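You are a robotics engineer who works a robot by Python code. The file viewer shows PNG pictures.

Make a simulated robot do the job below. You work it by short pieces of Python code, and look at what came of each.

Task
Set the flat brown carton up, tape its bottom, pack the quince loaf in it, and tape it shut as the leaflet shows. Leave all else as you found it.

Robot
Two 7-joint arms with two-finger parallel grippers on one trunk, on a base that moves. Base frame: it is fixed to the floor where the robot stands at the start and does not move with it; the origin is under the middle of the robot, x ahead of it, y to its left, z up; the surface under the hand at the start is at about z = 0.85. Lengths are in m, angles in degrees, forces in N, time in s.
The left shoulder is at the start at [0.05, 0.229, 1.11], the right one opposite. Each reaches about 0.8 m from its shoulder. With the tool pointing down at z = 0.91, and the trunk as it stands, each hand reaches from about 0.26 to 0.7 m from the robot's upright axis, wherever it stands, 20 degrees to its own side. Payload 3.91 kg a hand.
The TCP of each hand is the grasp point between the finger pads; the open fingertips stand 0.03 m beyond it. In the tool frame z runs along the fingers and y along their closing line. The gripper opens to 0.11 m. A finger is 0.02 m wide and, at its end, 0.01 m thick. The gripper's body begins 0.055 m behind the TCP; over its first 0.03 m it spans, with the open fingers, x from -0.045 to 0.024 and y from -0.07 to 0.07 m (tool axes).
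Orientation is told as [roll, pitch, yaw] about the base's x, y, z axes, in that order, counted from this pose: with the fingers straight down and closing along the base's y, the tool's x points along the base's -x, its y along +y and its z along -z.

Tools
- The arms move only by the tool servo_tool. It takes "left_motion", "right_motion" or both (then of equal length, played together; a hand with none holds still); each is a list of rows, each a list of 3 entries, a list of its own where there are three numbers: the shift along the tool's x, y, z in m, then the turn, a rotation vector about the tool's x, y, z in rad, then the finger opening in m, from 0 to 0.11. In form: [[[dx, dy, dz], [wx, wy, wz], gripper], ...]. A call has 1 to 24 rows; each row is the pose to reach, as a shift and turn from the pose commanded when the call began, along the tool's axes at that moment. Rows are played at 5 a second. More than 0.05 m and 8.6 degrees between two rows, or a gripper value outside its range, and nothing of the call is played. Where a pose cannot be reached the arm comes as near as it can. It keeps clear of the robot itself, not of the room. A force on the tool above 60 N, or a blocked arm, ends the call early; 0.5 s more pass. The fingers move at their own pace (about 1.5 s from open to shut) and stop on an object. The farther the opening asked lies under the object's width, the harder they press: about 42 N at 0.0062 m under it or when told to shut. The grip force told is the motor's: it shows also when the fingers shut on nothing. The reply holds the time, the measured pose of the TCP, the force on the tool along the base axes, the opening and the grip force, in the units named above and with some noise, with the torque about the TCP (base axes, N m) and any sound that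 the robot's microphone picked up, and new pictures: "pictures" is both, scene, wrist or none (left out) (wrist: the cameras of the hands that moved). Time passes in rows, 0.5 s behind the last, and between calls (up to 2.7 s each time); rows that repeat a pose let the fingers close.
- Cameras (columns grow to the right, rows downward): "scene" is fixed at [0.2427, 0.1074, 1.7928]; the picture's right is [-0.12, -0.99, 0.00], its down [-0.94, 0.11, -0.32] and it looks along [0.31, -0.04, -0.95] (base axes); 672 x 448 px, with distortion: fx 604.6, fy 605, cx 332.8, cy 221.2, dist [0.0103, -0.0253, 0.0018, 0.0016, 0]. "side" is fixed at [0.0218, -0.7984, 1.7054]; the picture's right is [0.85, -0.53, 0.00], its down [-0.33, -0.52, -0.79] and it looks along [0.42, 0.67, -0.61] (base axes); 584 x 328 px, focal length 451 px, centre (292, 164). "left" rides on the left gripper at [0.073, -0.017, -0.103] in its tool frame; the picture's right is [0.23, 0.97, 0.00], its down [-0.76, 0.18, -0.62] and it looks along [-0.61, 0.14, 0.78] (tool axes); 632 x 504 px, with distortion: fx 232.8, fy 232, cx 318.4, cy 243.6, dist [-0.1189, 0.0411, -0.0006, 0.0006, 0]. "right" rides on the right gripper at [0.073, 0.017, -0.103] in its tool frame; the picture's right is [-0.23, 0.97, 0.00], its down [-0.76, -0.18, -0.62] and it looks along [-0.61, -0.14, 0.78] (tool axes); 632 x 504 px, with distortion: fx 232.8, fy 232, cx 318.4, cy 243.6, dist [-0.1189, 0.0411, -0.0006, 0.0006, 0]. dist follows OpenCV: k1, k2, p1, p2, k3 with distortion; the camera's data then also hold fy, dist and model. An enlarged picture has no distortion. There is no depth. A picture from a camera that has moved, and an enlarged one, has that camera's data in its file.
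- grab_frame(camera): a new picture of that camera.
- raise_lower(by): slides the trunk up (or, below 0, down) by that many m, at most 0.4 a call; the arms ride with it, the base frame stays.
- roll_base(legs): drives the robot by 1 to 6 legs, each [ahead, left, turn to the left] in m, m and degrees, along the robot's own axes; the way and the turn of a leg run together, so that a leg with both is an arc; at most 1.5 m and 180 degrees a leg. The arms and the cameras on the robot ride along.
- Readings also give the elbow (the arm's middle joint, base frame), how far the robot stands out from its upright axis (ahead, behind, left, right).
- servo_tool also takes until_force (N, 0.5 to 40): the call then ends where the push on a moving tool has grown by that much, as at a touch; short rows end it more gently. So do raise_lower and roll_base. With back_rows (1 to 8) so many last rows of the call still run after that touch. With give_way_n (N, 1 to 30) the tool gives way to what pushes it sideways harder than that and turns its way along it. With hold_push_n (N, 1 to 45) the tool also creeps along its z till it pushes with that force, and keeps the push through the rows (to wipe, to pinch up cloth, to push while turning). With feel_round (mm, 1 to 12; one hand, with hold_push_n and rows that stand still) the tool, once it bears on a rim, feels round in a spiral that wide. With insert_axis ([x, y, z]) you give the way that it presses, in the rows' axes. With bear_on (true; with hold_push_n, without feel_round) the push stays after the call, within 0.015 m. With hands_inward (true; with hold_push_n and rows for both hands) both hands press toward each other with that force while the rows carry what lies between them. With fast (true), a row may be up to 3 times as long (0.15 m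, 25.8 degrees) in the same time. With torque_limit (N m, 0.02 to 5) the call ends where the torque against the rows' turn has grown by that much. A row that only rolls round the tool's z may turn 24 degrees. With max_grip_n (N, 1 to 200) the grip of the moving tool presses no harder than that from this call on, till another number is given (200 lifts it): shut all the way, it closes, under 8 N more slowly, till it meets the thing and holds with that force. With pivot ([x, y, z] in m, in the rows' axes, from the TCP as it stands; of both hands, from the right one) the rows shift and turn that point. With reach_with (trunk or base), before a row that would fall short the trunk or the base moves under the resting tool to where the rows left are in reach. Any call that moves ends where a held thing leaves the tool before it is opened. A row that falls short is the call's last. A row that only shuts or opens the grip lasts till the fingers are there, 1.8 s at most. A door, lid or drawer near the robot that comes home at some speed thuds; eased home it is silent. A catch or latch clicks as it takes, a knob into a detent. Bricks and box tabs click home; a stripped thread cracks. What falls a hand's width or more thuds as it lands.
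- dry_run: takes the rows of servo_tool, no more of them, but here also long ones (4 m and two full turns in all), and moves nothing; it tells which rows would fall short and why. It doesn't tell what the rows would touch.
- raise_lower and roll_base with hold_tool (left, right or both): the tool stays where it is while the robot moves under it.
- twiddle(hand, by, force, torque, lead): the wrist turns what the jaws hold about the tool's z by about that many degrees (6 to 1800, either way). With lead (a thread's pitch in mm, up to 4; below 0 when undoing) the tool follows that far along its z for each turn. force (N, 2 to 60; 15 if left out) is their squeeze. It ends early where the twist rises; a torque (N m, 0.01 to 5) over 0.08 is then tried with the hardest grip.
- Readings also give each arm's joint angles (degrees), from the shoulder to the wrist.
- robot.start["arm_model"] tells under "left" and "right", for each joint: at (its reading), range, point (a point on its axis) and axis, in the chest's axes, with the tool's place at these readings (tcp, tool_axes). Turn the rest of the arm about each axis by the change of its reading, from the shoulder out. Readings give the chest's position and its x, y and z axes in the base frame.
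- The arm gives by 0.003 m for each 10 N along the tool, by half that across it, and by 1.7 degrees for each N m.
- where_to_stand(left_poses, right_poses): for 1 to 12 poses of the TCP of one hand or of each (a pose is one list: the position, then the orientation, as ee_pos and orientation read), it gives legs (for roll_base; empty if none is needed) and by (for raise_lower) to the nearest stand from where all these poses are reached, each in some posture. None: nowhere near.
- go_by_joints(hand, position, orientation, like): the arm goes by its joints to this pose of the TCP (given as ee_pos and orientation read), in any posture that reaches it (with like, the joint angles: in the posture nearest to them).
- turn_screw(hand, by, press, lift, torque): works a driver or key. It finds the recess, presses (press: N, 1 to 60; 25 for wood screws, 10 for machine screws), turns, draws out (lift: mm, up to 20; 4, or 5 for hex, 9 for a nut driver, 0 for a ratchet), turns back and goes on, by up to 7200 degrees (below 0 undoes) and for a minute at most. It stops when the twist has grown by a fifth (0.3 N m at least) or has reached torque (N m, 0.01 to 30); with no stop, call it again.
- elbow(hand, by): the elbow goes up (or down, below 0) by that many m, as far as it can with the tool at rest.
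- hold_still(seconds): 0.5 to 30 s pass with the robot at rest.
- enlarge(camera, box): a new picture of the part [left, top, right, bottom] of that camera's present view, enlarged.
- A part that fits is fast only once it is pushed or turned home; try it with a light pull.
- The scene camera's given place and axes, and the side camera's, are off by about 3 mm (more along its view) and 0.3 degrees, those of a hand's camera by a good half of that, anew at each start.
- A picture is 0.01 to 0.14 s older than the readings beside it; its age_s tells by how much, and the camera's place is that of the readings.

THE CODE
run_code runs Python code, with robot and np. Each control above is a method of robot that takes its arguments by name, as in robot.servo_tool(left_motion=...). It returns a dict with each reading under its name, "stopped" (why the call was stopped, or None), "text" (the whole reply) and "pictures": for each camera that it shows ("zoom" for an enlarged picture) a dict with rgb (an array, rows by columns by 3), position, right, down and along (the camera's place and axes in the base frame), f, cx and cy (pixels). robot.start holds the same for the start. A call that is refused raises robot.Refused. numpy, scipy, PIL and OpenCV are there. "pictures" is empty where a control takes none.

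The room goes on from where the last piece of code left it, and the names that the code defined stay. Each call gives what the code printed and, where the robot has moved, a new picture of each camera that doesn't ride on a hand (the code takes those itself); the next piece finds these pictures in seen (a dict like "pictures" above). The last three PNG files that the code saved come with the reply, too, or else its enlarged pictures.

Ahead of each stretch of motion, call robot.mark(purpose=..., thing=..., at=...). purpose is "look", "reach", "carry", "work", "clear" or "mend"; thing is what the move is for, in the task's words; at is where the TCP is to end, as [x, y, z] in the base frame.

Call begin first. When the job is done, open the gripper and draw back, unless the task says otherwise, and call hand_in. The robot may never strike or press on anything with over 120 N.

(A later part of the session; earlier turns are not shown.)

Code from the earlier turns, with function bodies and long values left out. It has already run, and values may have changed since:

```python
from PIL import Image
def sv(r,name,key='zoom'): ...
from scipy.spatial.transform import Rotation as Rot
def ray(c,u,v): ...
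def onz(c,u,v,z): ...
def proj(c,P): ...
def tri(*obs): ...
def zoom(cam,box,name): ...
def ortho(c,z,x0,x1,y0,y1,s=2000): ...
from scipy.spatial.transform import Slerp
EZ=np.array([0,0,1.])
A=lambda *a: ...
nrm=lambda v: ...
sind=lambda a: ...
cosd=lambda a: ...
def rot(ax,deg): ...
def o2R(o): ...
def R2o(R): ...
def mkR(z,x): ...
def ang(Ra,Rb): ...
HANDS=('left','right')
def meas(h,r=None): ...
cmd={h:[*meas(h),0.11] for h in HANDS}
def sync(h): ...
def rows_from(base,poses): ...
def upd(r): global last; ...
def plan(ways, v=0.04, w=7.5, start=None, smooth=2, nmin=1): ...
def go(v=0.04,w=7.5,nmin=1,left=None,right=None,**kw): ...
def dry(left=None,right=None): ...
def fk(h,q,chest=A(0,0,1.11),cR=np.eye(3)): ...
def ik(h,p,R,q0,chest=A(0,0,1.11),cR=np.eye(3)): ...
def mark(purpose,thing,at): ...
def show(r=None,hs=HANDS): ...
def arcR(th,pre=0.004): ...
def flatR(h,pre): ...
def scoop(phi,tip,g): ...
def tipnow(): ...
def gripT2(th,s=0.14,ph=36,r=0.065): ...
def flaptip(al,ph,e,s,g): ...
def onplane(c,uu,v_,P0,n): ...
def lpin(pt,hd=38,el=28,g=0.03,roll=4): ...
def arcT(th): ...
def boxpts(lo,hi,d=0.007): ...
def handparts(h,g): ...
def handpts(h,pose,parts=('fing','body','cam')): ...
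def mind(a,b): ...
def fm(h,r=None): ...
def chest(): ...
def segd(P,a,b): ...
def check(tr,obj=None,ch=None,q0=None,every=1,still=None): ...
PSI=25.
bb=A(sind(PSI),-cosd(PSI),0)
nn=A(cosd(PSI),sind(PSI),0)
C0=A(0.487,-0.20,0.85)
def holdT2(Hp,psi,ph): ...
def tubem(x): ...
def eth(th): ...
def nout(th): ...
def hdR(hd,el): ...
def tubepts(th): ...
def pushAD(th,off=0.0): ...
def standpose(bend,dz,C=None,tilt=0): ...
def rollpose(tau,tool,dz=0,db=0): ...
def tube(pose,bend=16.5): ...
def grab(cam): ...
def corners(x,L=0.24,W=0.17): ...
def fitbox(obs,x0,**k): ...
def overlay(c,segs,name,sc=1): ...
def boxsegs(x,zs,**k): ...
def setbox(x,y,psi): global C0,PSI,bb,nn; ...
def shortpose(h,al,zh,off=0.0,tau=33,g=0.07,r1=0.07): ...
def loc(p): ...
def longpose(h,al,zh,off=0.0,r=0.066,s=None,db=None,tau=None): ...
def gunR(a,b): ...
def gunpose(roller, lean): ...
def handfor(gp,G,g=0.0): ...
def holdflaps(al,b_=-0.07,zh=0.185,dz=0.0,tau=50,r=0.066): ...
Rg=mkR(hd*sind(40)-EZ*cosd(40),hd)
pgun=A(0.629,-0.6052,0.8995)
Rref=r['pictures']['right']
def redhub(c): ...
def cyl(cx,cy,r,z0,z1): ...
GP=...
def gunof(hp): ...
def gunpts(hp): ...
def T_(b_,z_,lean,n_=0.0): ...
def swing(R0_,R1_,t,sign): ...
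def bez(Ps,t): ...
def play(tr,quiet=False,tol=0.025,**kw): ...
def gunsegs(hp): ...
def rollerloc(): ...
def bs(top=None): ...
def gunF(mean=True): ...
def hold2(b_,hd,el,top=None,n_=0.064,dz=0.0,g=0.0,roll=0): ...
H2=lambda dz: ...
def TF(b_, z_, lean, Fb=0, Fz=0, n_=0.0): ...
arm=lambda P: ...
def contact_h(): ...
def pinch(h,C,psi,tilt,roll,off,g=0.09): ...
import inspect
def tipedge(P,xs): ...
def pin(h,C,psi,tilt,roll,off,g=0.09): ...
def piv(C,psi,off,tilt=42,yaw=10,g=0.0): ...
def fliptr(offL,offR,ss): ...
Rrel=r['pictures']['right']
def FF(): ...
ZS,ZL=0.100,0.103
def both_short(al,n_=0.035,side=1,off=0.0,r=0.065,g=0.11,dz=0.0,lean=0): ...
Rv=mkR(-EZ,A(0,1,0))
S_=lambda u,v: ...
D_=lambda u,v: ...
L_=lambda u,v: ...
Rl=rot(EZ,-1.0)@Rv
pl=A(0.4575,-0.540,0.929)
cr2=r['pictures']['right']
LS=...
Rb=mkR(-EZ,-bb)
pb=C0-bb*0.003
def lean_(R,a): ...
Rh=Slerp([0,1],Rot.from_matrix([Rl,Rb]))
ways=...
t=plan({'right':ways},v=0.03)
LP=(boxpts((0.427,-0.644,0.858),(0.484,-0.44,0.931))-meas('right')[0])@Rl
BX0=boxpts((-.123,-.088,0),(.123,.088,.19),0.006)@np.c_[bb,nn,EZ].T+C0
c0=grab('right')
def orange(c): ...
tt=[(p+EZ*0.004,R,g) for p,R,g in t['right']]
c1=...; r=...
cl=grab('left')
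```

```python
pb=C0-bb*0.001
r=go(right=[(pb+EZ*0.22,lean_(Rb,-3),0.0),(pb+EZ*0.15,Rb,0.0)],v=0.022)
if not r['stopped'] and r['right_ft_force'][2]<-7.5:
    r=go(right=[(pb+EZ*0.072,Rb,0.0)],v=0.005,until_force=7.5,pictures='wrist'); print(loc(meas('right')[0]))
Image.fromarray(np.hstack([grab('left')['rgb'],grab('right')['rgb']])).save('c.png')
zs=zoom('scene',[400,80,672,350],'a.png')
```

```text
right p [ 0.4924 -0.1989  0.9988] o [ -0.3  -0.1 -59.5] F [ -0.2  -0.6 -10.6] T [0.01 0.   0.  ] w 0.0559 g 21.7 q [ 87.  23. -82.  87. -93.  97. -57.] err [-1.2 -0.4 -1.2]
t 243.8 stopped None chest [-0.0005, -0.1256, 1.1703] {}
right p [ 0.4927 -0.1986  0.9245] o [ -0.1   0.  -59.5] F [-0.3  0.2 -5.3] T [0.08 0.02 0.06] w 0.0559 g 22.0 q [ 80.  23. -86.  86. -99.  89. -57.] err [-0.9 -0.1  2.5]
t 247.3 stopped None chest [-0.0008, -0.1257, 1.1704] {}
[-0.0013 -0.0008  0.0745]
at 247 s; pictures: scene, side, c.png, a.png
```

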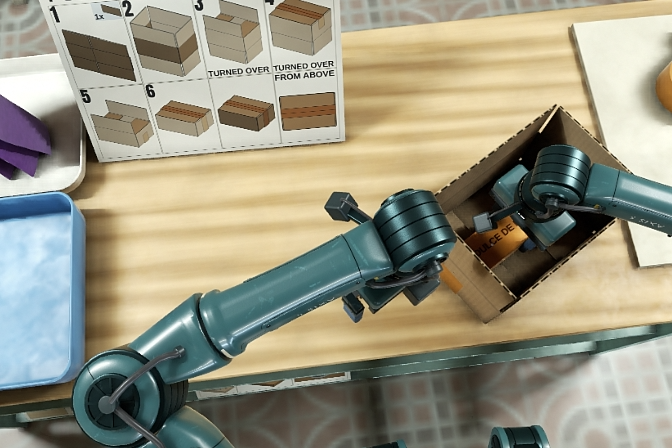

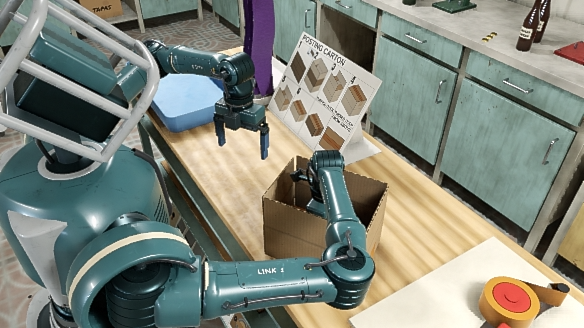

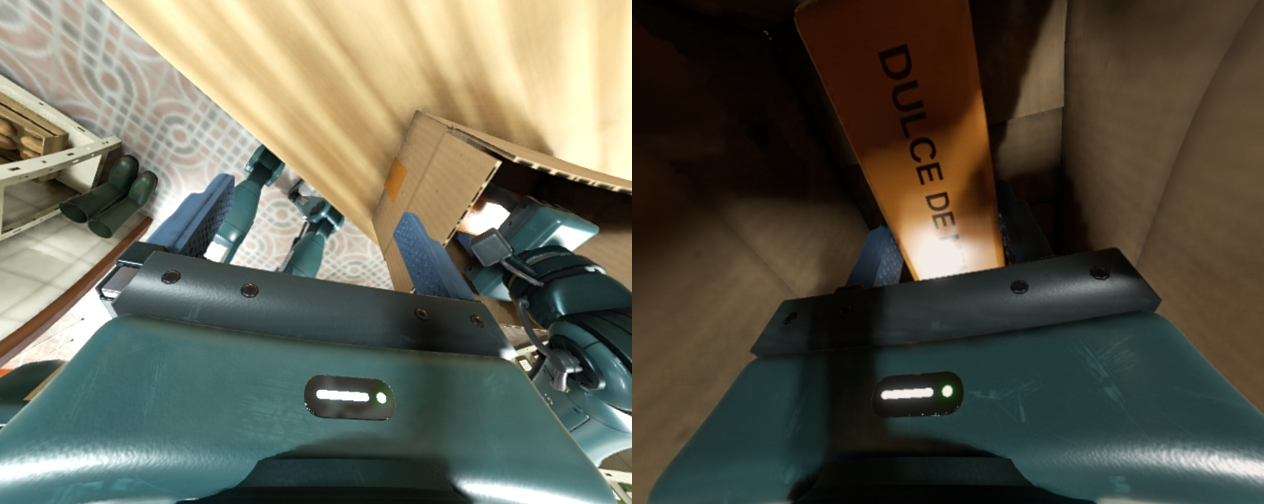

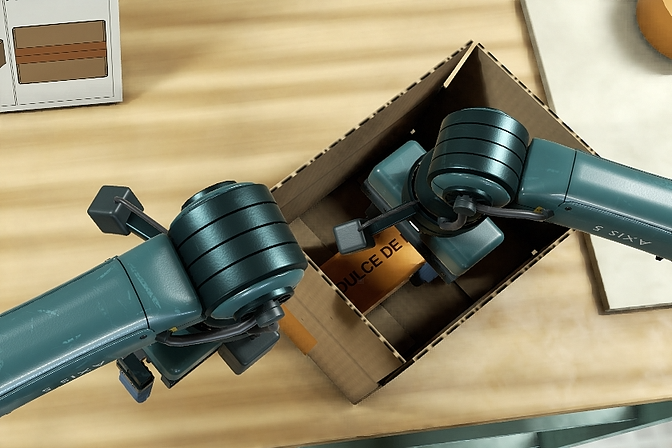

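```python
setbox(*(C0-bb*0.0015)[:2],PSI)
def sR(al,off=0.0,dz=0.0,g=0.0):
    p,R,_=shortpose('right',al,ZS,off=off,tau=np.interp(al,[0,90],[36,55]),r1=0.066); return (p-nn*0.02+EZ*dz,R,g)
def hL(al,**k): return both_short(al,n_=0.033,**k)
p0=cmd['right'][0]-EZ*0.0015
st={'left':cmd['left'],'right':[p0,Rb,0.074]}
Rs=Slerp([0,1],Rot.from_matrix([Rb,sR(0)[1]]))
wR=[(p0+EZ*0.05,Rb,0.074),(C0+bb*0.02+EZ*0.165,Rb,0.06),(C0+bb*0.075-nn*0.01+EZ*0.235,Rs(.4).as_matrix(),0.03),sR(0,off=0.004,dz=0.048,g=0.01),sR(0,off=0.016,dz=0.025),sR(0,off=0.008)]
wL=[tuple(cmd['left']),tuple(cmd['left']),hL(0,off=0.145,dz=0.044),hL(0,off=0.06,dz=0.044),hL(0,off=0.035,dz=0.025),hL(0,off=0.02,dz=0.0)]
t1=plan({'right':wR,'left':wL},start=st,v=0.03)
def boxshell(top=0.188):
    P=boxpts((-.1215,-.0865,0),(.1215,.0865,top),0.005); P=P[(abs(P[:,0])>.12)|(abs(P[:,1])>.085)]; return P@np.c_[bb,nn,EZ].T+C0
SH=boxshell()
for h in t1: print([round(float(mind(SH,handpts(h,p))),3) for p in t1[h]])
q=check(t1,every=2)
aR=np.r_[np.linspace(0,98,13),[98]*3]; aL=np.r_[-10,-4,np.linspace(3,96,14)]
t2={'right':[sR(a) for a in aR],'left':[hL(a) for a in aL]}
q=check(t2,q0=q,every=2)
```

```text
[0.017, 0.017, 0.025, 0.04, 0.043, 0.05, 0.042, 0.023, 0.015, 0.023, 0.017, 0.01]
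[0.05, 0.05, 0.05, 0.047, 0.042, 0.037, 0.029, 0.021, 0.033, 0.047, 0.036, 0.022]
 0 hh 0.062 Lh-Rarm 0.117 Rh-Larm 0.168 aa 0.175 r [83, 23, -86, 86, -96, 91, -57] e0 l [100, 42, -83, 113, -77, 99, 104] e0
 2 hh 0.075 Lh-Rarm 0.131 Rh-Larm 0.151 aa 0.167 r [90, 24, -86, 86, -91, 94, -59] e0 l [104, 42, -87, 113, -76, 97, 104] e0
 4 hh 0.108 Lh-Rarm 0.178 Rh-Larm 0.154 aa 0.201 r [94, 28, -84, 81, -82, 96, -66] e0 l [107, 40, -90, 110, -74, 95, 102] e0
 6 hh 0.145 Lh-Rarm 0.231 Rh-Larm 0.180 aa 0.247 r [97, 32, -83, 73, -71, 98, -76] e0 l [109, 36, -93, 106, -73, 94, 101] e0
 8 hh 0.172 Lh-Rarm 0.259 Rh-Larm 0.202 aa 0.287 r [95, 33, -83, 58, -61, 102, -90] e0 l [109, 26, -95, 96, -72, 92, 100] e0
10 hh 0.170 Lh-Rarm 0.246 Rh-Larm 0.200 aa 0.282 r [93, 32, -87, 47, -55, 103, -100] e0 l [108, 17, -98, 86, -73, 89, 98] e0
11 hh 0.148 Lh-Rarm 0.229 Rh-Larm 0.179 aa 0.263 r [92, 33, -89, 50, -55, 100, -100] e0 l [105, 15, -99, 84, -75, 87, 98] e0
 0 hh 0.131 Lh-Rarm 0.216 Rh-Larm 0.163 aa 0.249 r [92, 34, -90, 52, -54, 98, -99] e0 l [105, 13, -100, 82, -74, 86, 97] e0
 2 hh 0.107 Lh-Rarm 0.194 Rh-Larm 0.141 aa 0.229 r [91, 34, -91, 55, -50, 96, -97] e0 l [105, 10, -100, 78, -74, 86, 96] e0
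 4 hh 0.078 Lh-Rarm 0.172 Rh-Larm 0.121 aa 0.209 r [90, 35, -92, 57, -46, 94, -97] e0 l [105, 7, -101, 73, -73, 86, 95] e0
 6 hh 0.054 Lh-Rarm 0.153 Rh-Larm 0.107 aa 0.195 r [88, 35, -92, 58, -44, 93, -98] e0 l [104, 4, -101, 69, -73, 86, 93] e0
 8 hh 0.041 Lh-Rarm 0.141 Rh-Larm 0.099 aa 0.187 r [86, 34, -93, 57, -41, 92, -99] e0 l [103, 1, -102, 65, -73, 85, 92] e0
10 hh 0.035 Lh-Rarm 0.134 Rh-Larm 0.095 aa 0.184 r [84, 34, -93, 55, -38, 92, -102] e0 l [101, -1, -102, 62, -74, 85, 91] e0
12 hh 0.034 Lh-Rarm 0.130 Rh-Larm 0.093 aa 0.182 r [82, 33, -93, 53, -37, 93, -104] e0 l [100, -2, -103, 60, -75, 84, 91] e0
14 hh 0.029 Lh-Rarm 0.127 Rh-Larm 0.081 aa 0.173 r [83, 33, -94, 53, -36, 93, -104] e0 l [98, -3, -103, 59, -76, 83, 90] e0
15 hh 0.029 Lh-Rarm 0.127 Rh-Larm 0.078 aa 0.171 r [83, 33, -94, 53, -36, 92, -104] e0 l [97, -3, -104, 59, -77, 82, 90] e0
at 247 s; pictures: none, as the robot has not moved
```

```python
mark('clear','quince loaf',C0+EZ*0.165)
r=play({'right':[(p0,Rb,0.058),(p0,Rb,0.074)]},max_grip_n=200)
if r['right_width']>0.068:
    mark('reach','carton end flaps',t1['right'][-1][0])
    r=play(t1,pictures='wrist')
    overlay(r['pictures']['left'],bs(0.185),'b.png'); overlay(r['pictures']['right'],bs(0.185),'c.png')
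zs=zoom('scene',[400,80,672,350],'a.png')
```

```text
right p [ 0.492  -0.1969  0.9192] o [ -0.1   0.  -59.5] F [ 0.3 -0.3  0.5] T [ 0.02 -0.02 -0.02] w 0.0736 g 0.1 q [ 80.  23. -87.  86. -99.  89. -58.] err [-1.6  1.6 -1.3]
t 248.7 stopped None chest [0.0005, -0.1245, 1.1708] {}
right p [ 0.5538 -0.3423  1.0328] o [ -0.1  36.1 -59.6] F [-0.5 -0.1 -1.3] T [-0.01  0.01 -0.01] w 0.0001 g 30.6 q [ 82.  32. -68.  51. -70. 106. -96.] err [-1.9  0.9 -1.6]
left p [ 0.4782 -0.1063  1.0462] o [  -0.4   -0.3 -149.8] F [0.  0.8 0. ] T [-0.03  0.04  0.01] w 0.1099 g 0.0 q [ 95.  15. -85.  83. -85.  97.  99.] err [ 1.2 -0.8  1.2]
t 251.6 stopped None chest [0.0005, -0.1244, 1.1708] {}
at 252 s; pictures: scene, side, b.png, c.png, a.png
```

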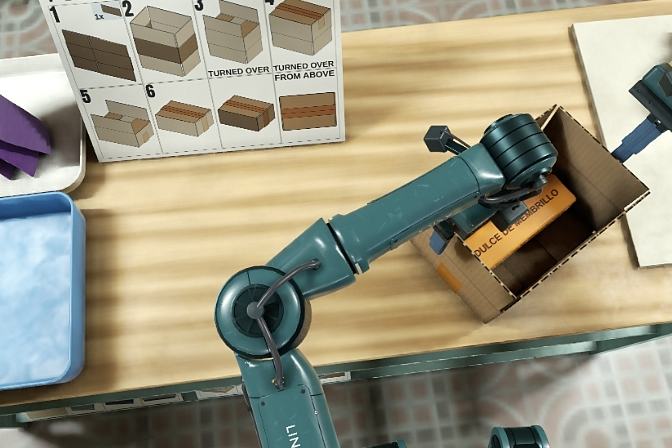

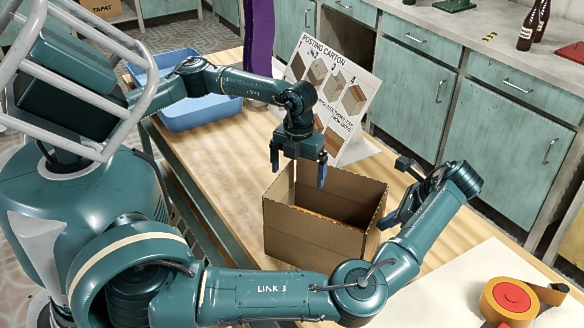

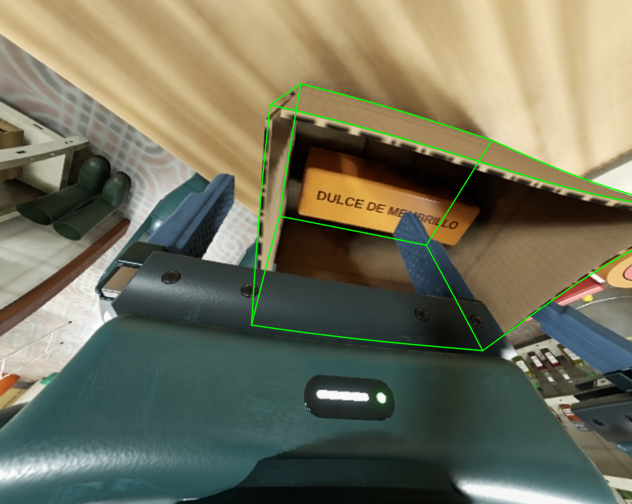

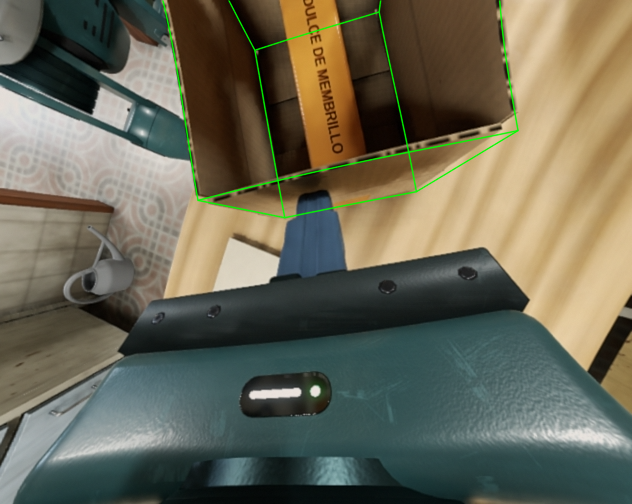

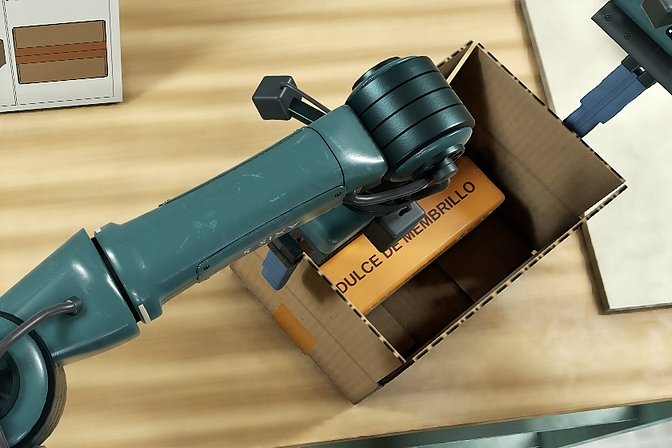

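```python
mark('work','carton end flaps',t2['left'][-1][0])
r=play({h:t2[h] for h in t2},until_force=14,pictures='wrist'); print(FF())
for h in HANDS: print(loc(meas(h)[0]+meas(h)[1]@A(0,0,.03)))
overlay(r['pictures']['left'],bs(0.103),'b.png'); overlay(r['pictures']['right'],bs(0.103),'c.png')
zd=zoom('side',[230,100,420,295],'a.png')
```

```text
right p [ 0.5215 -0.2873  0.9732] o [  0.1  55.2 -59.5] F [ 1.4 -0.3  3.1] T [0.06 0.03 0.  ] w 0.0001 g 31.2 q [ 69.  31. -63.  54. -59. 101. -96.] err [-1.8  0.9  1.2]
left p [ 0.5233 -0.1813  0.9796] o [  -0.5    0.  -149.8] F [0.5 0.5 4.2] T [ 0.17  0.07 -0.09] w 0.1098 g 0.0 q [ 90.  -3. -90.  58. -90.  90.  91.] err [ 1.6 -0.1  3.4]
t 257.5 stopped None chest [0.0, -0.1244, 1.1708] {}
{'left': array([-0.2,  0.7,  4.2]), 'right': array([1. , 1.1, 3.1])}
[0.0006 0.0343 0.0996]
[ 0.0666 -0.021   0.1061]
at 258 s; pictures: scene, side, b.png, c.png, a.png
```

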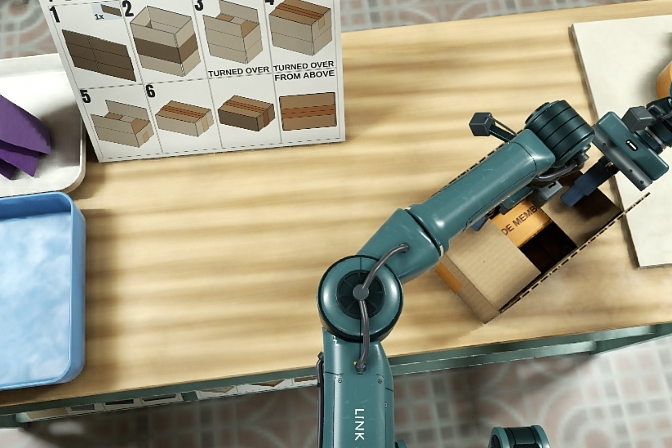

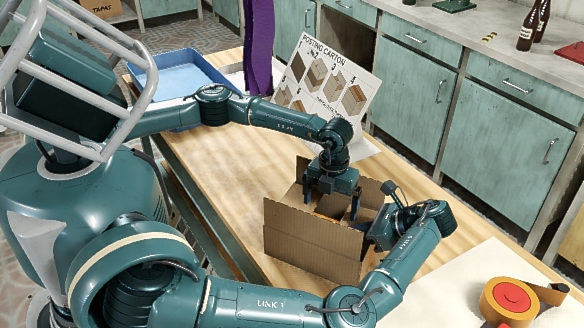

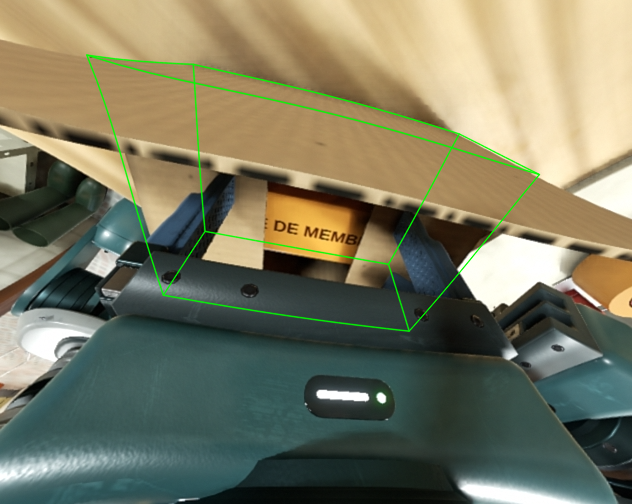

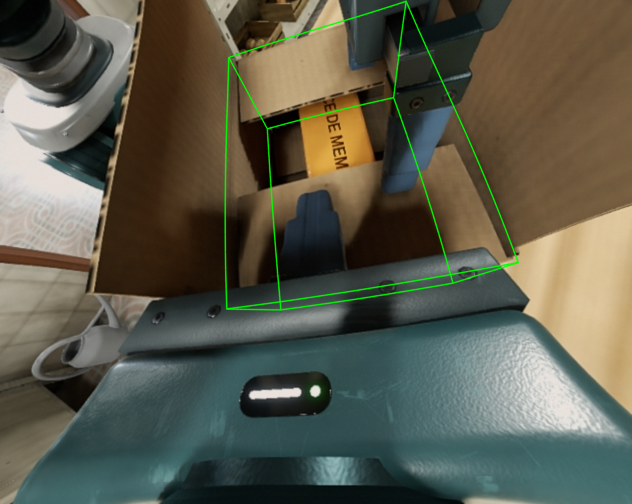

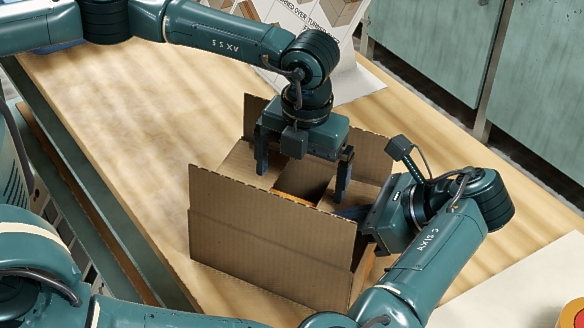

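```python
def nR(al,off=0.0,dz=0.0,db=0.08):
    p,R,g=longpose('right',al,ZL,off=off,db=db,tau=np.interp(al,[0,90],[42,52])); return (p+EZ*dz,R,g)
c_=cmd['right']; Rs=Slerp([0,1],Rot.from_matrix([c_[1],nR(0)[1]]))
def tipp(b_,n_,z_,R): return (C0+bb*b_+nn*n_+EZ*z_-R@A(-0.01,0,0.03),R,0.0)
wR=[tipp(.088,-.02,.135,c_[1]),tipp(.095,-.04,.19,Rs(.35).as_matrix()),tipp(.09,-.075,.21,Rs(.7).as_matrix()),tipp(.085,-.105,.205,Rs(.9).as_matrix()),nR(0,off=.018,dz=.015),nR(0,off=0.008)]
t1=plan({'right':wR},v=0.025); HLd=hL(96,dz=-0.004); t1.update(plan({'left':[HLd]},nmin=len(t1['right'])))
P=boxpts((-.118,-.0865,.1),(.118,-.0835,.19),0.004); NF=P@np.c_[bb,nn,EZ].T+C0
print([round(float(mind(NF,handpts('right',p))),3) for p in t1['right']])
q=check(t1)
t2={'right':[nR(a) for a in np.linspace(0,90,13)]}
q=check(t2,q0=q,every=2)
```

```text
[0.016, 0.033, 0.035, 0.03, 0.019, 0.018, 0.018, 0.017, 0.007]
 0 hh 0.032 Lh-Rarm 0.134 Rh-Larm 0.077 aa 0.172 r [72, 31, -65, 52, -57, 103, -96] e0 l [90, -2, -90, 59, -90, 89, 92] e0
 1 hh 0.022 Lh-Rarm 0.143 Rh-Larm 0.078 aa 0.174 r [76, 33, -67, 53, -54, 103, -94] e0 l [90, -2, -91, 59, -90, 89, 92] e0
 2 hh 0.013 Lh-Rarm 0.154 Rh-Larm 0.078 aa 0.173 r [78, 36, -68, 59, -53, 102, -92] e0 l [90, -2, -92, 59, -89, 89, 92] e0
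 3 hh 0.021 Lh-Rarm 0.167 Rh-Larm 0.085 aa 0.176 r [81, 39, -69, 63, -51, 101, -91] e0 l [90, -2, -92, 59, -89, 88, 92] e0
 4 hh 0.038 Lh-Rarm 0.176 Rh-Larm 0.091 aa 0.178 r [82, 44, -70, 71, -51, 98, -88] e0 l [91, -2, -93, 59, -88, 88, 92] e0
 5 hh 0.057 Lh-Rarm 0.184 Rh-Larm 0.089 aa 0.183 r [83, 50, -70, 80, -51, 96, -87] e0 l [91, -2, -93, 59, -88, 88, 92] e0
 6 hh 0.080 Lh-Rarm 0.191 Rh-Larm 0.095 aa 0.190 r [83, 55, -71, 88, -51, 92, -86] e0 l [91, -3, -93, 59, -87, 88, 91] e0
 7 hh 0.082 Lh-Rarm 0.186 Rh-Larm 0.100 aa 0.190 r [81, 58, -71, 93, -52, 89, -87] e0 l [91, -3, -94, 59, -87, 87, 91] e0
 8 hh 0.066 Lh-Rarm 0.172 Rh-Larm 0.100 aa 0.182 r [79, 58, -73, 93, -54, 87, -89] e0 l [91, -3, -94, 59, -87, 87, 91] e0
 0 hh 0.059 Lh-Rarm 0.165 Rh-Larm 0.097 aa 0.177 r [80, 56, -73, 91, -54, 87, -89] e0
 2 hh 0.052 Lh-Rarm 0.156 Rh-Larm 0.086 aa 0.169 r [81, 52, -75, 86, -53, 88, -90] e0
 4 hh 0.044 Lh-Rarm 0.147 Rh-Larm 0.074 aa 0.163 r [81, 49, -76, 80, -52, 89, -91] e0
 6 hh 0.031 Lh-Rarm 0.139 Rh-Larm 0.066 aa 0.159 r [81, 45, -77, 74, -51, 90, -93] e0
 8 hh 0.024 Lh-Rarm 0.134 Rh-Larm 0.063 aa 0.159 r [80, 42, -79, 69, -49, 91, -96] e0
10 hh 0.030 Lh-Rarm 0.131 Rh-Larm 0.066 aa 0.163 r [79, 39, -80, 65, -48, 91, -98] e0
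12 hh 0.041 Lh-Rarm 0.131 Rh-Larm 0.074 aa 0.170 r [78, 38, -82, 61, -47, 91, -101] e0
at 258 s; pictures: none, as the robot has not moved
```

```python
wR=[tipp(.098,-.025,.135,c_[1]),tipp(.112,-.048,.19,Rs(.35).as_matrix()),tipp(.102,-.078,.21,Rs(.7).as_matrix()),tipp(.093,-.105,.205,Rs(.9).as_matrix()),nR(0,off=.018,dz=.015,db=.088),nR(0,off=0.008,db=.088)]
t1=plan({'right':wR},v=0.025); t1.update(plan({'left':[HLd]},nmin=len(t1['right'])))
t2={'right':[nR(a,db=.088) for a in np.linspace(0,90,13)]}
mark('reach','carton near side flap',t1['right'][-1][0])
r=play(t1); print(FF())
if not r['stopped'] and np.linalg.norm(r['right_ft_force'])<2.5:
    mark('work','carton near side flap',t2['right'][-1][0])
    r=play(t2,until_force=13,pictures='wrist'); print(FF())
for h in HANDS: print(loc(meas(h)[0]+meas(h)[1]@A(0,0,.03)))
overlay(grab('left'),bs(0.103),'b.png'); overlay(grab('right'),bs(0.103),'c.png')
zd=zoom('side',[230,100,420,295],'a.png')
```

```text
right p [ 0.4459 -0.3397  1.0458] o [ 13.4  41.1 -50.7] F [-0.1 -0.3  0. ] T [-0.03  0.06 -0.01] w 0.0001 g 30.3 q [ 70.  55. -59.  92. -60.  92. -86.] err [-3.   1.3 -0. ]
left p [ 0.5218 -0.1807  0.9781] o [  -0.3    0.1 -149.8] F [0.  2.3 6.3] T [ 0.1   0.03 -0.12] w 0.1099 g 0.0 q [ 89.  -3. -90.  58. -90.  90.  91.] err [0.1 0.5 5.9]
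t 259.8 stopped None chest [0.0, -0.1243, 1.1709] {}
{'left': array([-2. ,  1.2,  6.3]), 'right': array([ 0.2, -0.2,  0. ])}
right p [ 0.519  -0.3044  0.9829] o [  6.6  52.1 -54.3] F [-0.1 -0.7  4.2] T [0.1  0.05 0.04] w 0.0001 g 30.3 q [ 69.  35. -62.  59. -60.  99. -97.] err [-1.4  0.1  1.3]
t 264.9 stopped None chest [0.0003, -0.125, 1.1701] {}
{'left': array([-1.2,  1.4,  4.8]), 'right': array([ 0.6, -0.4,  4.2])}
[-0.0005  0.0333  0.0976]
[ 0.0809 -0.0306  0.1146]
at 265 s; pictures: scene, side, b.png, c.png, a.png
```

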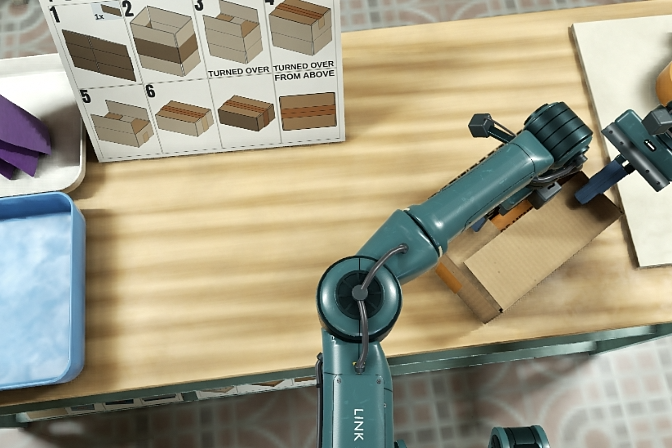

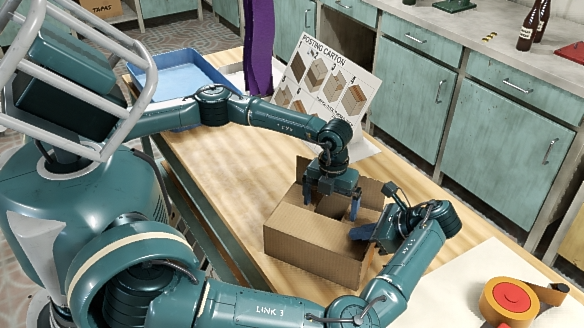

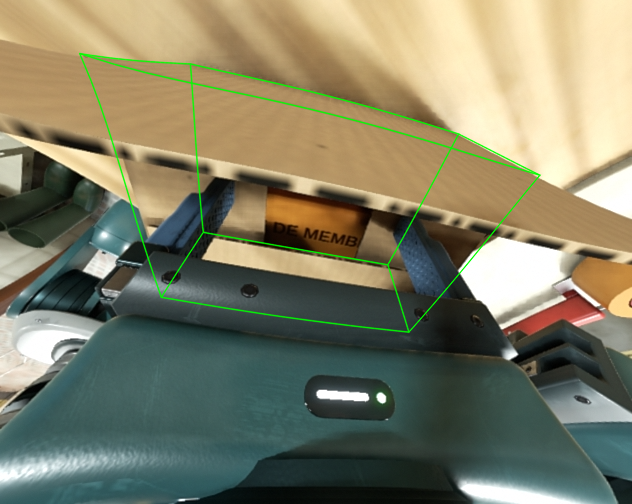

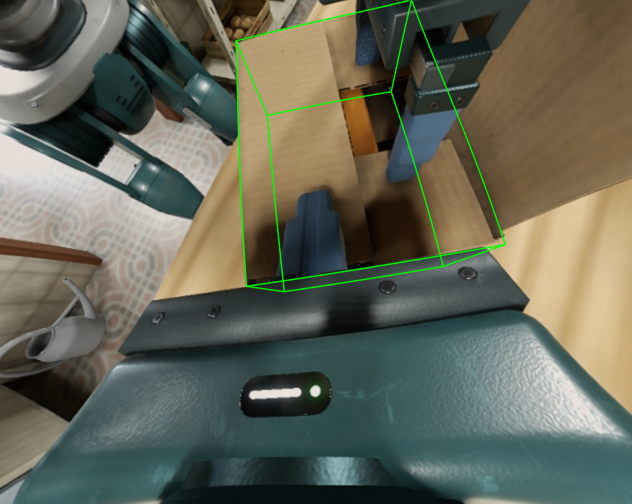

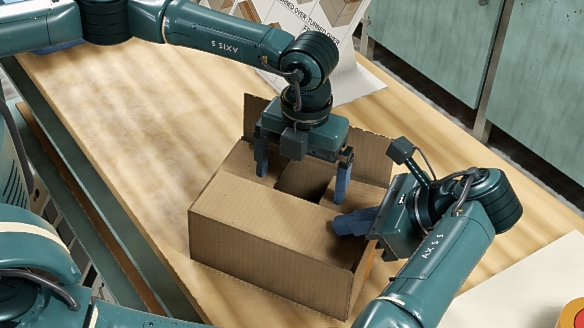

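```python
def fL(al,off=0.0,dz=0.0,b_=-0.02,r=0.063,g=0.044,tau=None):
    tau=tau or np.interp(al,[0,90],[36,55]); R=mkR(bb*sind(tau)-EZ*cosd(tau),bb); d=-nn; N=-d*cosd(al)+EZ*sind(al); e=d*sind(al)+EZ*cosd(al)
    tip=C0+bb*b_+nn*0.085+EZ*(ZL+dz)+e*r+N*(0.003+off)
    return (tip-nn*g/2-R@A(-0.01,0,0.03),R,g)
c_=cmd['left']; Rs=Slerp([0,1],Rot.from_matrix([c_[1],fL(0)[1]]))
def tipl(b_,n_,z_,s,g): R=Rs(s).as_matrix(); return (C0+bb*b_+nn*n_+EZ*z_-R@A(0,0,0.03),R,g)
wL=[tipl(-.001,.033,.125,0,.11),tipl(-.015,.036,.18,.15,.095),tipl(-.025,.05,.212,.45,.072),tipl(-.025,.078,.214,.8,.05),fL(0,off=.018,dz=.03),fL(0,off=0.012)]
t1=plan({'left':wL},v=0.025); RH=nR(90,db=.088,dz=-0.004); t1['right']=[RH]*len(t1['left'])
P=boxpts((-.118,.0835,.1),(.118,.0865,.19),0.004); FFl=P@np.c_[bb,nn,EZ].T+C0
print([round(float(mind(FFl,handpts('left',p))),3) for p in t1['left']])
q=check(t1,every=2)
t2={'left':[fL(a) for a in np.linspace(0,90,12)]+[fL(90,dz=-0.004)]}
q=check(t2,q0=q,every=2)
```

```text
[0.029, 0.035, 0.028, 0.022, 0.013, 0.008, 0.013, 0.015, 0.014, 0.015, 0.017, 0.02, 0.02, 0.02, 0.018, 0.014]
 0 hh 0.045 Lh-Rarm 0.139 Rh-Larm 0.092 aa 0.185 l [92, -2, -90, 59, -89, 91, 92] e0 r [70, 35, -64, 59, -59, 98, -98] e0
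 2 hh 0.066 Lh-Rarm 0.158 Rh-Larm 0.135 aa 0.222 l [97, 2, -89, 67, -87, 91, 86] e0 r [71, 36, -67, 59, -57, 97, -99] e0
 4 hh 0.082 Lh-Rarm 0.179 Rh-Larm 0.170 aa 0.254 l [100, 7, -88, 75, -88, 88, 77] e0 r [72, 36, -69, 59, -55, 96, -99] e0
 6 hh 0.100 Lh-Rarm 0.196 Rh-Larm 0.198 aa 0.283 l [101, 12, -88, 82, -89, 84, 65] e0 r [73, 37, -72, 59, -54, 96, -100] e0
 8 hh 0.117 Lh-Rarm 0.209 Rh-Larm 0.218 aa 0.305 l [101, 17, -87, 86, -91, 78, 52] e0 r [74, 37, -74, 59, -52, 95, -100] e0
10 hh 0.132 Lh-Rarm 0.221 Rh-Larm 0.234 aa 0.325 l [99, 21, -86, 88, -92, 73, 36] e0 r [75, 37, -75, 59, -51, 94, -101] e0
12 hh 0.141 Lh-Rarm 0.228 Rh-Larm 0.244 aa 0.337 l [96, 24, -84, 89, -92, 67, 19] e0 r [76, 37, -77, 59, -50, 94, -101] e0
14 hh 0.136 Lh-Rarm 0.229 Rh-Larm 0.243 aa 0.338 l [92, 26, -83, 88, -91, 62, 3] e0 r [76, 37, -79, 59, -49, 93, -101] e0
15 hh 0.120 Lh-Rarm 0.233 Rh-Larm 0.234 aa 0.331 l [90, 26, -84, 89, -93, 60, 5] e0 r [77, 37, -79, 59, -49, 93, -102] e0
 0 hh 0.111 Lh-Rarm 0.230 Rh-Larm 0.230 aa 0.326 l [90, 26, -85, 92, -94, 60, 7] e0
 2 hh 0.104 Lh-Rarm 0.227 Rh-Larm 0.234 aa 0.330 l [89, 28, -85, 97, -98, 56, 12] e0
 4 hh 0.097 Lh-Rarm 0.226 Rh-Larm 0.238 aa 0.333 l [87, 29, -85, 102, -104, 52, 17] e0
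 6 hh 0.091 Lh-Rarm 0.227 Rh-Larm 0.243 aa 0.336 l [84, 31, -86, 106, -110, 49, 22] e0
 8 hh 0.087 Lh-Rarm 0.231 Rh-Larm 0.250 aa 0.341 l [80, 32, -86, 109, -117, 45, 25] e0
10 hh 0.084 Lh-Rarm 0.238 Rh-Larm 0.250 aa 0.347 l [76, 33, -86, 111, -125, 41, 28] e0
12 hh 0.084 Lh-Rarm 0.244 Rh-Larm 0.246 aa 0.351 l [73, 33, -86, 111, -129, 39, 29] e0
at 265 s; pictures: none, as the robot has not moved
```

```python
wL=[tipl(-.001,.033,.125,0,.11),tipl(-.015,.028,.185,.15,.095),tipl(-.025,.045,.215,.45,.072),tipl(-.025,.078,.214,.8,.05),fL(0,off=.018,dz=.03),fL(0,off=0.012)]
t1=plan({'left':wL},v=0.025); t1['right']=[RH]*len(t1['left'])
print([round(float(mind(FFl,handpts('left',p))),3) for p in t1['left']])
mark('reach','carton far side flap',t1['left'][-1][0])
r=play(t1); print(FF())
if not r['stopped'] and np.linalg.norm(r['left_ft_force'])<2.5:
    mark('work','carton far side flap',t2['left'][-1][0])
    r=play(t2,until_force=15,pictures='wrist'); print(FF())
for h in HANDS: print(loc(meas(h)[0]+meas(h)[1]@A(-.01,0,.03)))
overlay(grab('left'),bs(0.106),'b.png'); overlay(grab('right'),bs(0.106),'c.png')
zd=zoom('side',[230,130,420,295],'a.png')
```

```text
[0.029, 0.037, 0.034, 0.031, 0.021, 0.015, 0.017, 0.02, 0.016, 0.016, 0.017, 0.02, 0.02, 0.02, 0.018, 0.014]
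left p [ 0.5461 -0.1323  1.0472] o [  0.3  35.8 120.8] F [ 0.5  0.  -0.1] T [-0.01 -0.04  0.  ] w 0.0444 g 0.0 q [ 86.  25. -79.  89. -96.  64.   4.] err [0.6 0.7 1.1]
right p [ 0.5203 -0.3037  0.9807] o [  6.9  52.1 -54.1] F [ 0.5 -0.2  7.9] T [ 0.15  0.07 -0.02] w 0.0001 g 30.6 q [ 69.  35. -62.  59. -60.  99. -98.] err [-0.1  0.8  3.1]
t 268.5 stopped None chest [0.0005, -0.1251, 1.1702] {}
{'left': array([ 0.3,  0.4, -0.1]), 'right': array([0.4, 0.3, 7.9])}
left p [ 0.472  -0.1654  0.9819] o [ -0.5  55.1 119.7] F [1.2 0.4 4.7] T [-0.03 -0.14  0.01] w 0.0444 g 0.7 q [  70.   33.  -82.  111. -128.   41.   25.] err [-1.6 -0.8  4.5]
t 273.7 stopped None chest [0.0002, -0.1251, 1.17] {}
{'left': array([0.3, 1.2, 4.7]), 'right': array([0.4, 0.5, 7.3])}
[-0.02   -0.0018  0.1065]
[ 0.0869 -0.0285  0.1045]
at 274 s; pictures: scene, side, b.png, c.png, a.png
```

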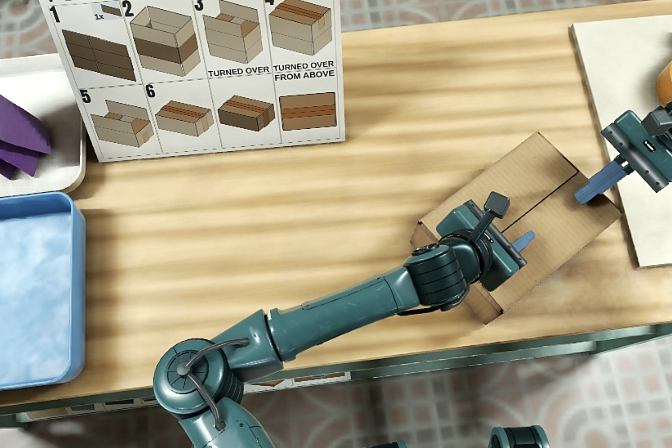

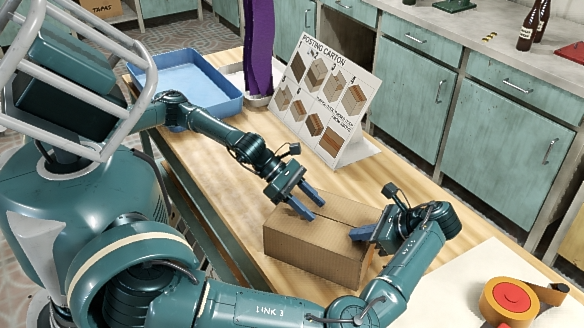

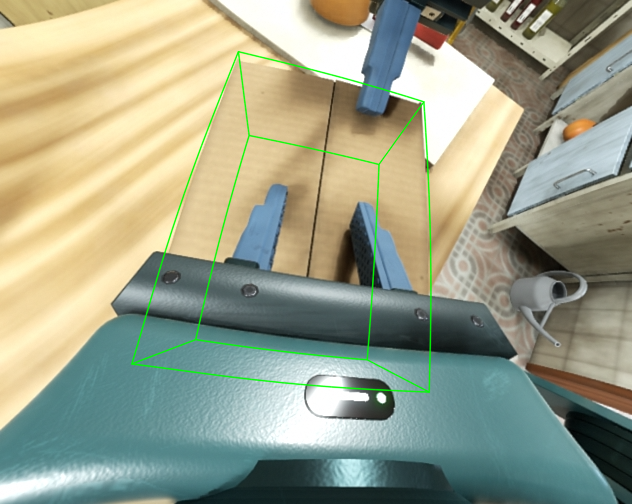

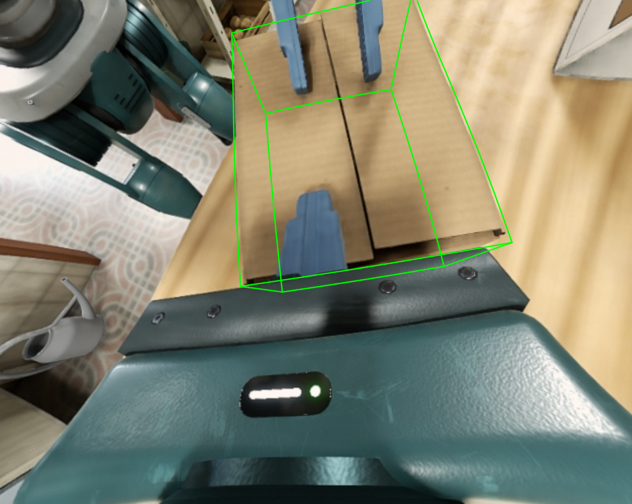

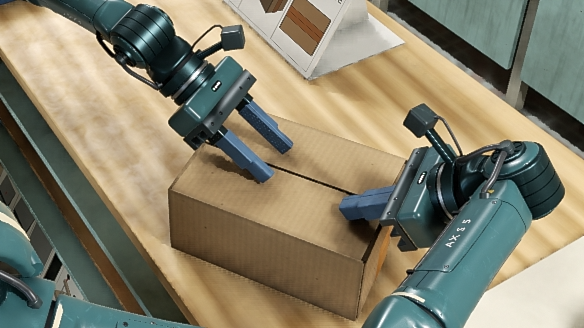

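```python
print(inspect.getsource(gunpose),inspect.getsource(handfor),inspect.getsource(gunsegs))
print(GP.min(0),GP.max(0))
for c in (Rref,Rrel): print(c['position'],redhub(c)[0],onz(c,*redhub(c)[0],0.915).round(4))
DZ=-0.082
for a in [(.135,.152,-5),(.15,.152,-5),(-.1345,.123,41),(-.1335,.126,30),(-.1358,.1275,25.5),(-.156,.134,25)]:
    P=T_(a[0],a[1]+DZ,a[2]); O=gunpts(P); print(a,'gun min z %.3f'%(O[:,2].min()-.85),loc(O[O[:,2].argmin()]).round(3),'hand min z %.3f'%(handpts('right',(P[0],P[1],.022))[:,2].min()-.85))
zg=zoom('side',[440,240,584,328],'a.png'); overlay(zg,gunsegs((pgun,Rg)),'b.png',2)
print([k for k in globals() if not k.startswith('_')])
```

```text
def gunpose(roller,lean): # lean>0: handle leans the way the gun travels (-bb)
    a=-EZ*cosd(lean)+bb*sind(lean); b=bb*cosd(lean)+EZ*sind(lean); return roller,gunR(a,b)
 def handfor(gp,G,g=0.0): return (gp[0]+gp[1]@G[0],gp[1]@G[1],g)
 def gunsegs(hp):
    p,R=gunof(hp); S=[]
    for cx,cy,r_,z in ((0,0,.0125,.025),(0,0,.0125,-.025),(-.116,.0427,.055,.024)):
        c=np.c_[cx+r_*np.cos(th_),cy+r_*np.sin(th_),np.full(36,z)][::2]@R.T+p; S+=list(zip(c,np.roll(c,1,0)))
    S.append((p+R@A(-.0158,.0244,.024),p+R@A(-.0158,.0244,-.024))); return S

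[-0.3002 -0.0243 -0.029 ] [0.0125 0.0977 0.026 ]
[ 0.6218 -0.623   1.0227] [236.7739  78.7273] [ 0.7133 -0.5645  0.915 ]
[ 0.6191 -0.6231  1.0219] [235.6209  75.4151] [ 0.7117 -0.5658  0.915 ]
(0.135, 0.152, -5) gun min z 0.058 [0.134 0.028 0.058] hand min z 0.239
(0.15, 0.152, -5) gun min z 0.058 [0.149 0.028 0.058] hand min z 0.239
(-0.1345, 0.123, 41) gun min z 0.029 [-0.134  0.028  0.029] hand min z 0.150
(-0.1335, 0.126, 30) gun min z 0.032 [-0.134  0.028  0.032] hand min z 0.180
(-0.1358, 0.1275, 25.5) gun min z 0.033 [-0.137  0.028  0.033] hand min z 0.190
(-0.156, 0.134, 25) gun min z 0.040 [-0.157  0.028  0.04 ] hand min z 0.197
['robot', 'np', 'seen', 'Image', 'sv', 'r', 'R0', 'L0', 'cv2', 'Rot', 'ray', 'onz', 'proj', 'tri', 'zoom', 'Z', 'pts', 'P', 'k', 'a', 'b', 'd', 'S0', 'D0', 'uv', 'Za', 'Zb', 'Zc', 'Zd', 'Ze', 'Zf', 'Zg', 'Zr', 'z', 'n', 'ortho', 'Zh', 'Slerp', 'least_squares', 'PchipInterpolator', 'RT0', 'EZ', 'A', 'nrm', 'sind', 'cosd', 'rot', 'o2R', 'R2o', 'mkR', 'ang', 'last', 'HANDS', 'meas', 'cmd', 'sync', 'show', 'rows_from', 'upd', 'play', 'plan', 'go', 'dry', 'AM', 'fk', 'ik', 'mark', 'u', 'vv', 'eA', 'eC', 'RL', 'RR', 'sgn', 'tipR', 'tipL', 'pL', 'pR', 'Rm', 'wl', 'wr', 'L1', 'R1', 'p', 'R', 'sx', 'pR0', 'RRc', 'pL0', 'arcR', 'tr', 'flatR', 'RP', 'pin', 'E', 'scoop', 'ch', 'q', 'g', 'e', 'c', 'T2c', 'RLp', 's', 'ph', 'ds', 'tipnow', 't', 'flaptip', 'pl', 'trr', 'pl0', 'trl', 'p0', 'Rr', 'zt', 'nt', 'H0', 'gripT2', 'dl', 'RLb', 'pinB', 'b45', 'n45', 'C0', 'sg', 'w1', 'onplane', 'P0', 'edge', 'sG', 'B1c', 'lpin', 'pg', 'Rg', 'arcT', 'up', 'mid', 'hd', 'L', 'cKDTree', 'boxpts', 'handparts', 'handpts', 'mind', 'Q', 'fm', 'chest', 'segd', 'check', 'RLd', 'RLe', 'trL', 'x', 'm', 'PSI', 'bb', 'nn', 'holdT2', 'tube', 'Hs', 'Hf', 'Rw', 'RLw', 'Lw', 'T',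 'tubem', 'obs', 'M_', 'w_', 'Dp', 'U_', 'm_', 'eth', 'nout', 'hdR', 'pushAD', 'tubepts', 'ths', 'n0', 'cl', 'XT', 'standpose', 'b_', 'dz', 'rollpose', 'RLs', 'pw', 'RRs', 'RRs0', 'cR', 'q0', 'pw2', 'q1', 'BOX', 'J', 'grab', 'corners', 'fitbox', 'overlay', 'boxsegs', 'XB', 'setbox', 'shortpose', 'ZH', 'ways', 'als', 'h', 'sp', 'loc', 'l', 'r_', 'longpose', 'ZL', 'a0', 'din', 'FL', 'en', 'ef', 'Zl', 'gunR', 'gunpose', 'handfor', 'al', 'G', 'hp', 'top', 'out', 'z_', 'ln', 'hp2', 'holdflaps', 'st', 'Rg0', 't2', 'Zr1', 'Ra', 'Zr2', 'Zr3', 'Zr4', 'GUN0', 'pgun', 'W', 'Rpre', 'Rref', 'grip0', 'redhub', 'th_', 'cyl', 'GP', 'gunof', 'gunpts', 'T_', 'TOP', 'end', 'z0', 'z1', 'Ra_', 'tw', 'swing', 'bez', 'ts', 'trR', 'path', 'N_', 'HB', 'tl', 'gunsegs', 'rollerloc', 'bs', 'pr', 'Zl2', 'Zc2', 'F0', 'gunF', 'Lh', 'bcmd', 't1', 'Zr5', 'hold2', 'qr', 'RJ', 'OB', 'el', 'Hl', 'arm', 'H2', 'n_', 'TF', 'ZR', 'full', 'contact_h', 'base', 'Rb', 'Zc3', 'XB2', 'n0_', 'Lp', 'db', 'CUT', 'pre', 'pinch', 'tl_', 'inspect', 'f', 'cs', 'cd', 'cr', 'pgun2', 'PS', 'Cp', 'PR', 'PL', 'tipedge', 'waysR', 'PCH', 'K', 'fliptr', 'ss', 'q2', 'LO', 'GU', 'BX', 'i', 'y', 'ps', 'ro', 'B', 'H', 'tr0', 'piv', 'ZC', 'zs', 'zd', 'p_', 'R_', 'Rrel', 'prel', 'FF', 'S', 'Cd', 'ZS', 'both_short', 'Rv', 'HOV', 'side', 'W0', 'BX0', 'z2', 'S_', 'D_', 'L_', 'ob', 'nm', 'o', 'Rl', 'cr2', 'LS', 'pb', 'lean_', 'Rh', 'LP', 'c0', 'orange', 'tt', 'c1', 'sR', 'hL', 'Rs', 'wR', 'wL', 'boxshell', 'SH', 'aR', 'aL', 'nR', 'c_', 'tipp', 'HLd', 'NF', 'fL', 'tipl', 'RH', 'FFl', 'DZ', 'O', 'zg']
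at 274 s; pictures: a.png, b.png
```

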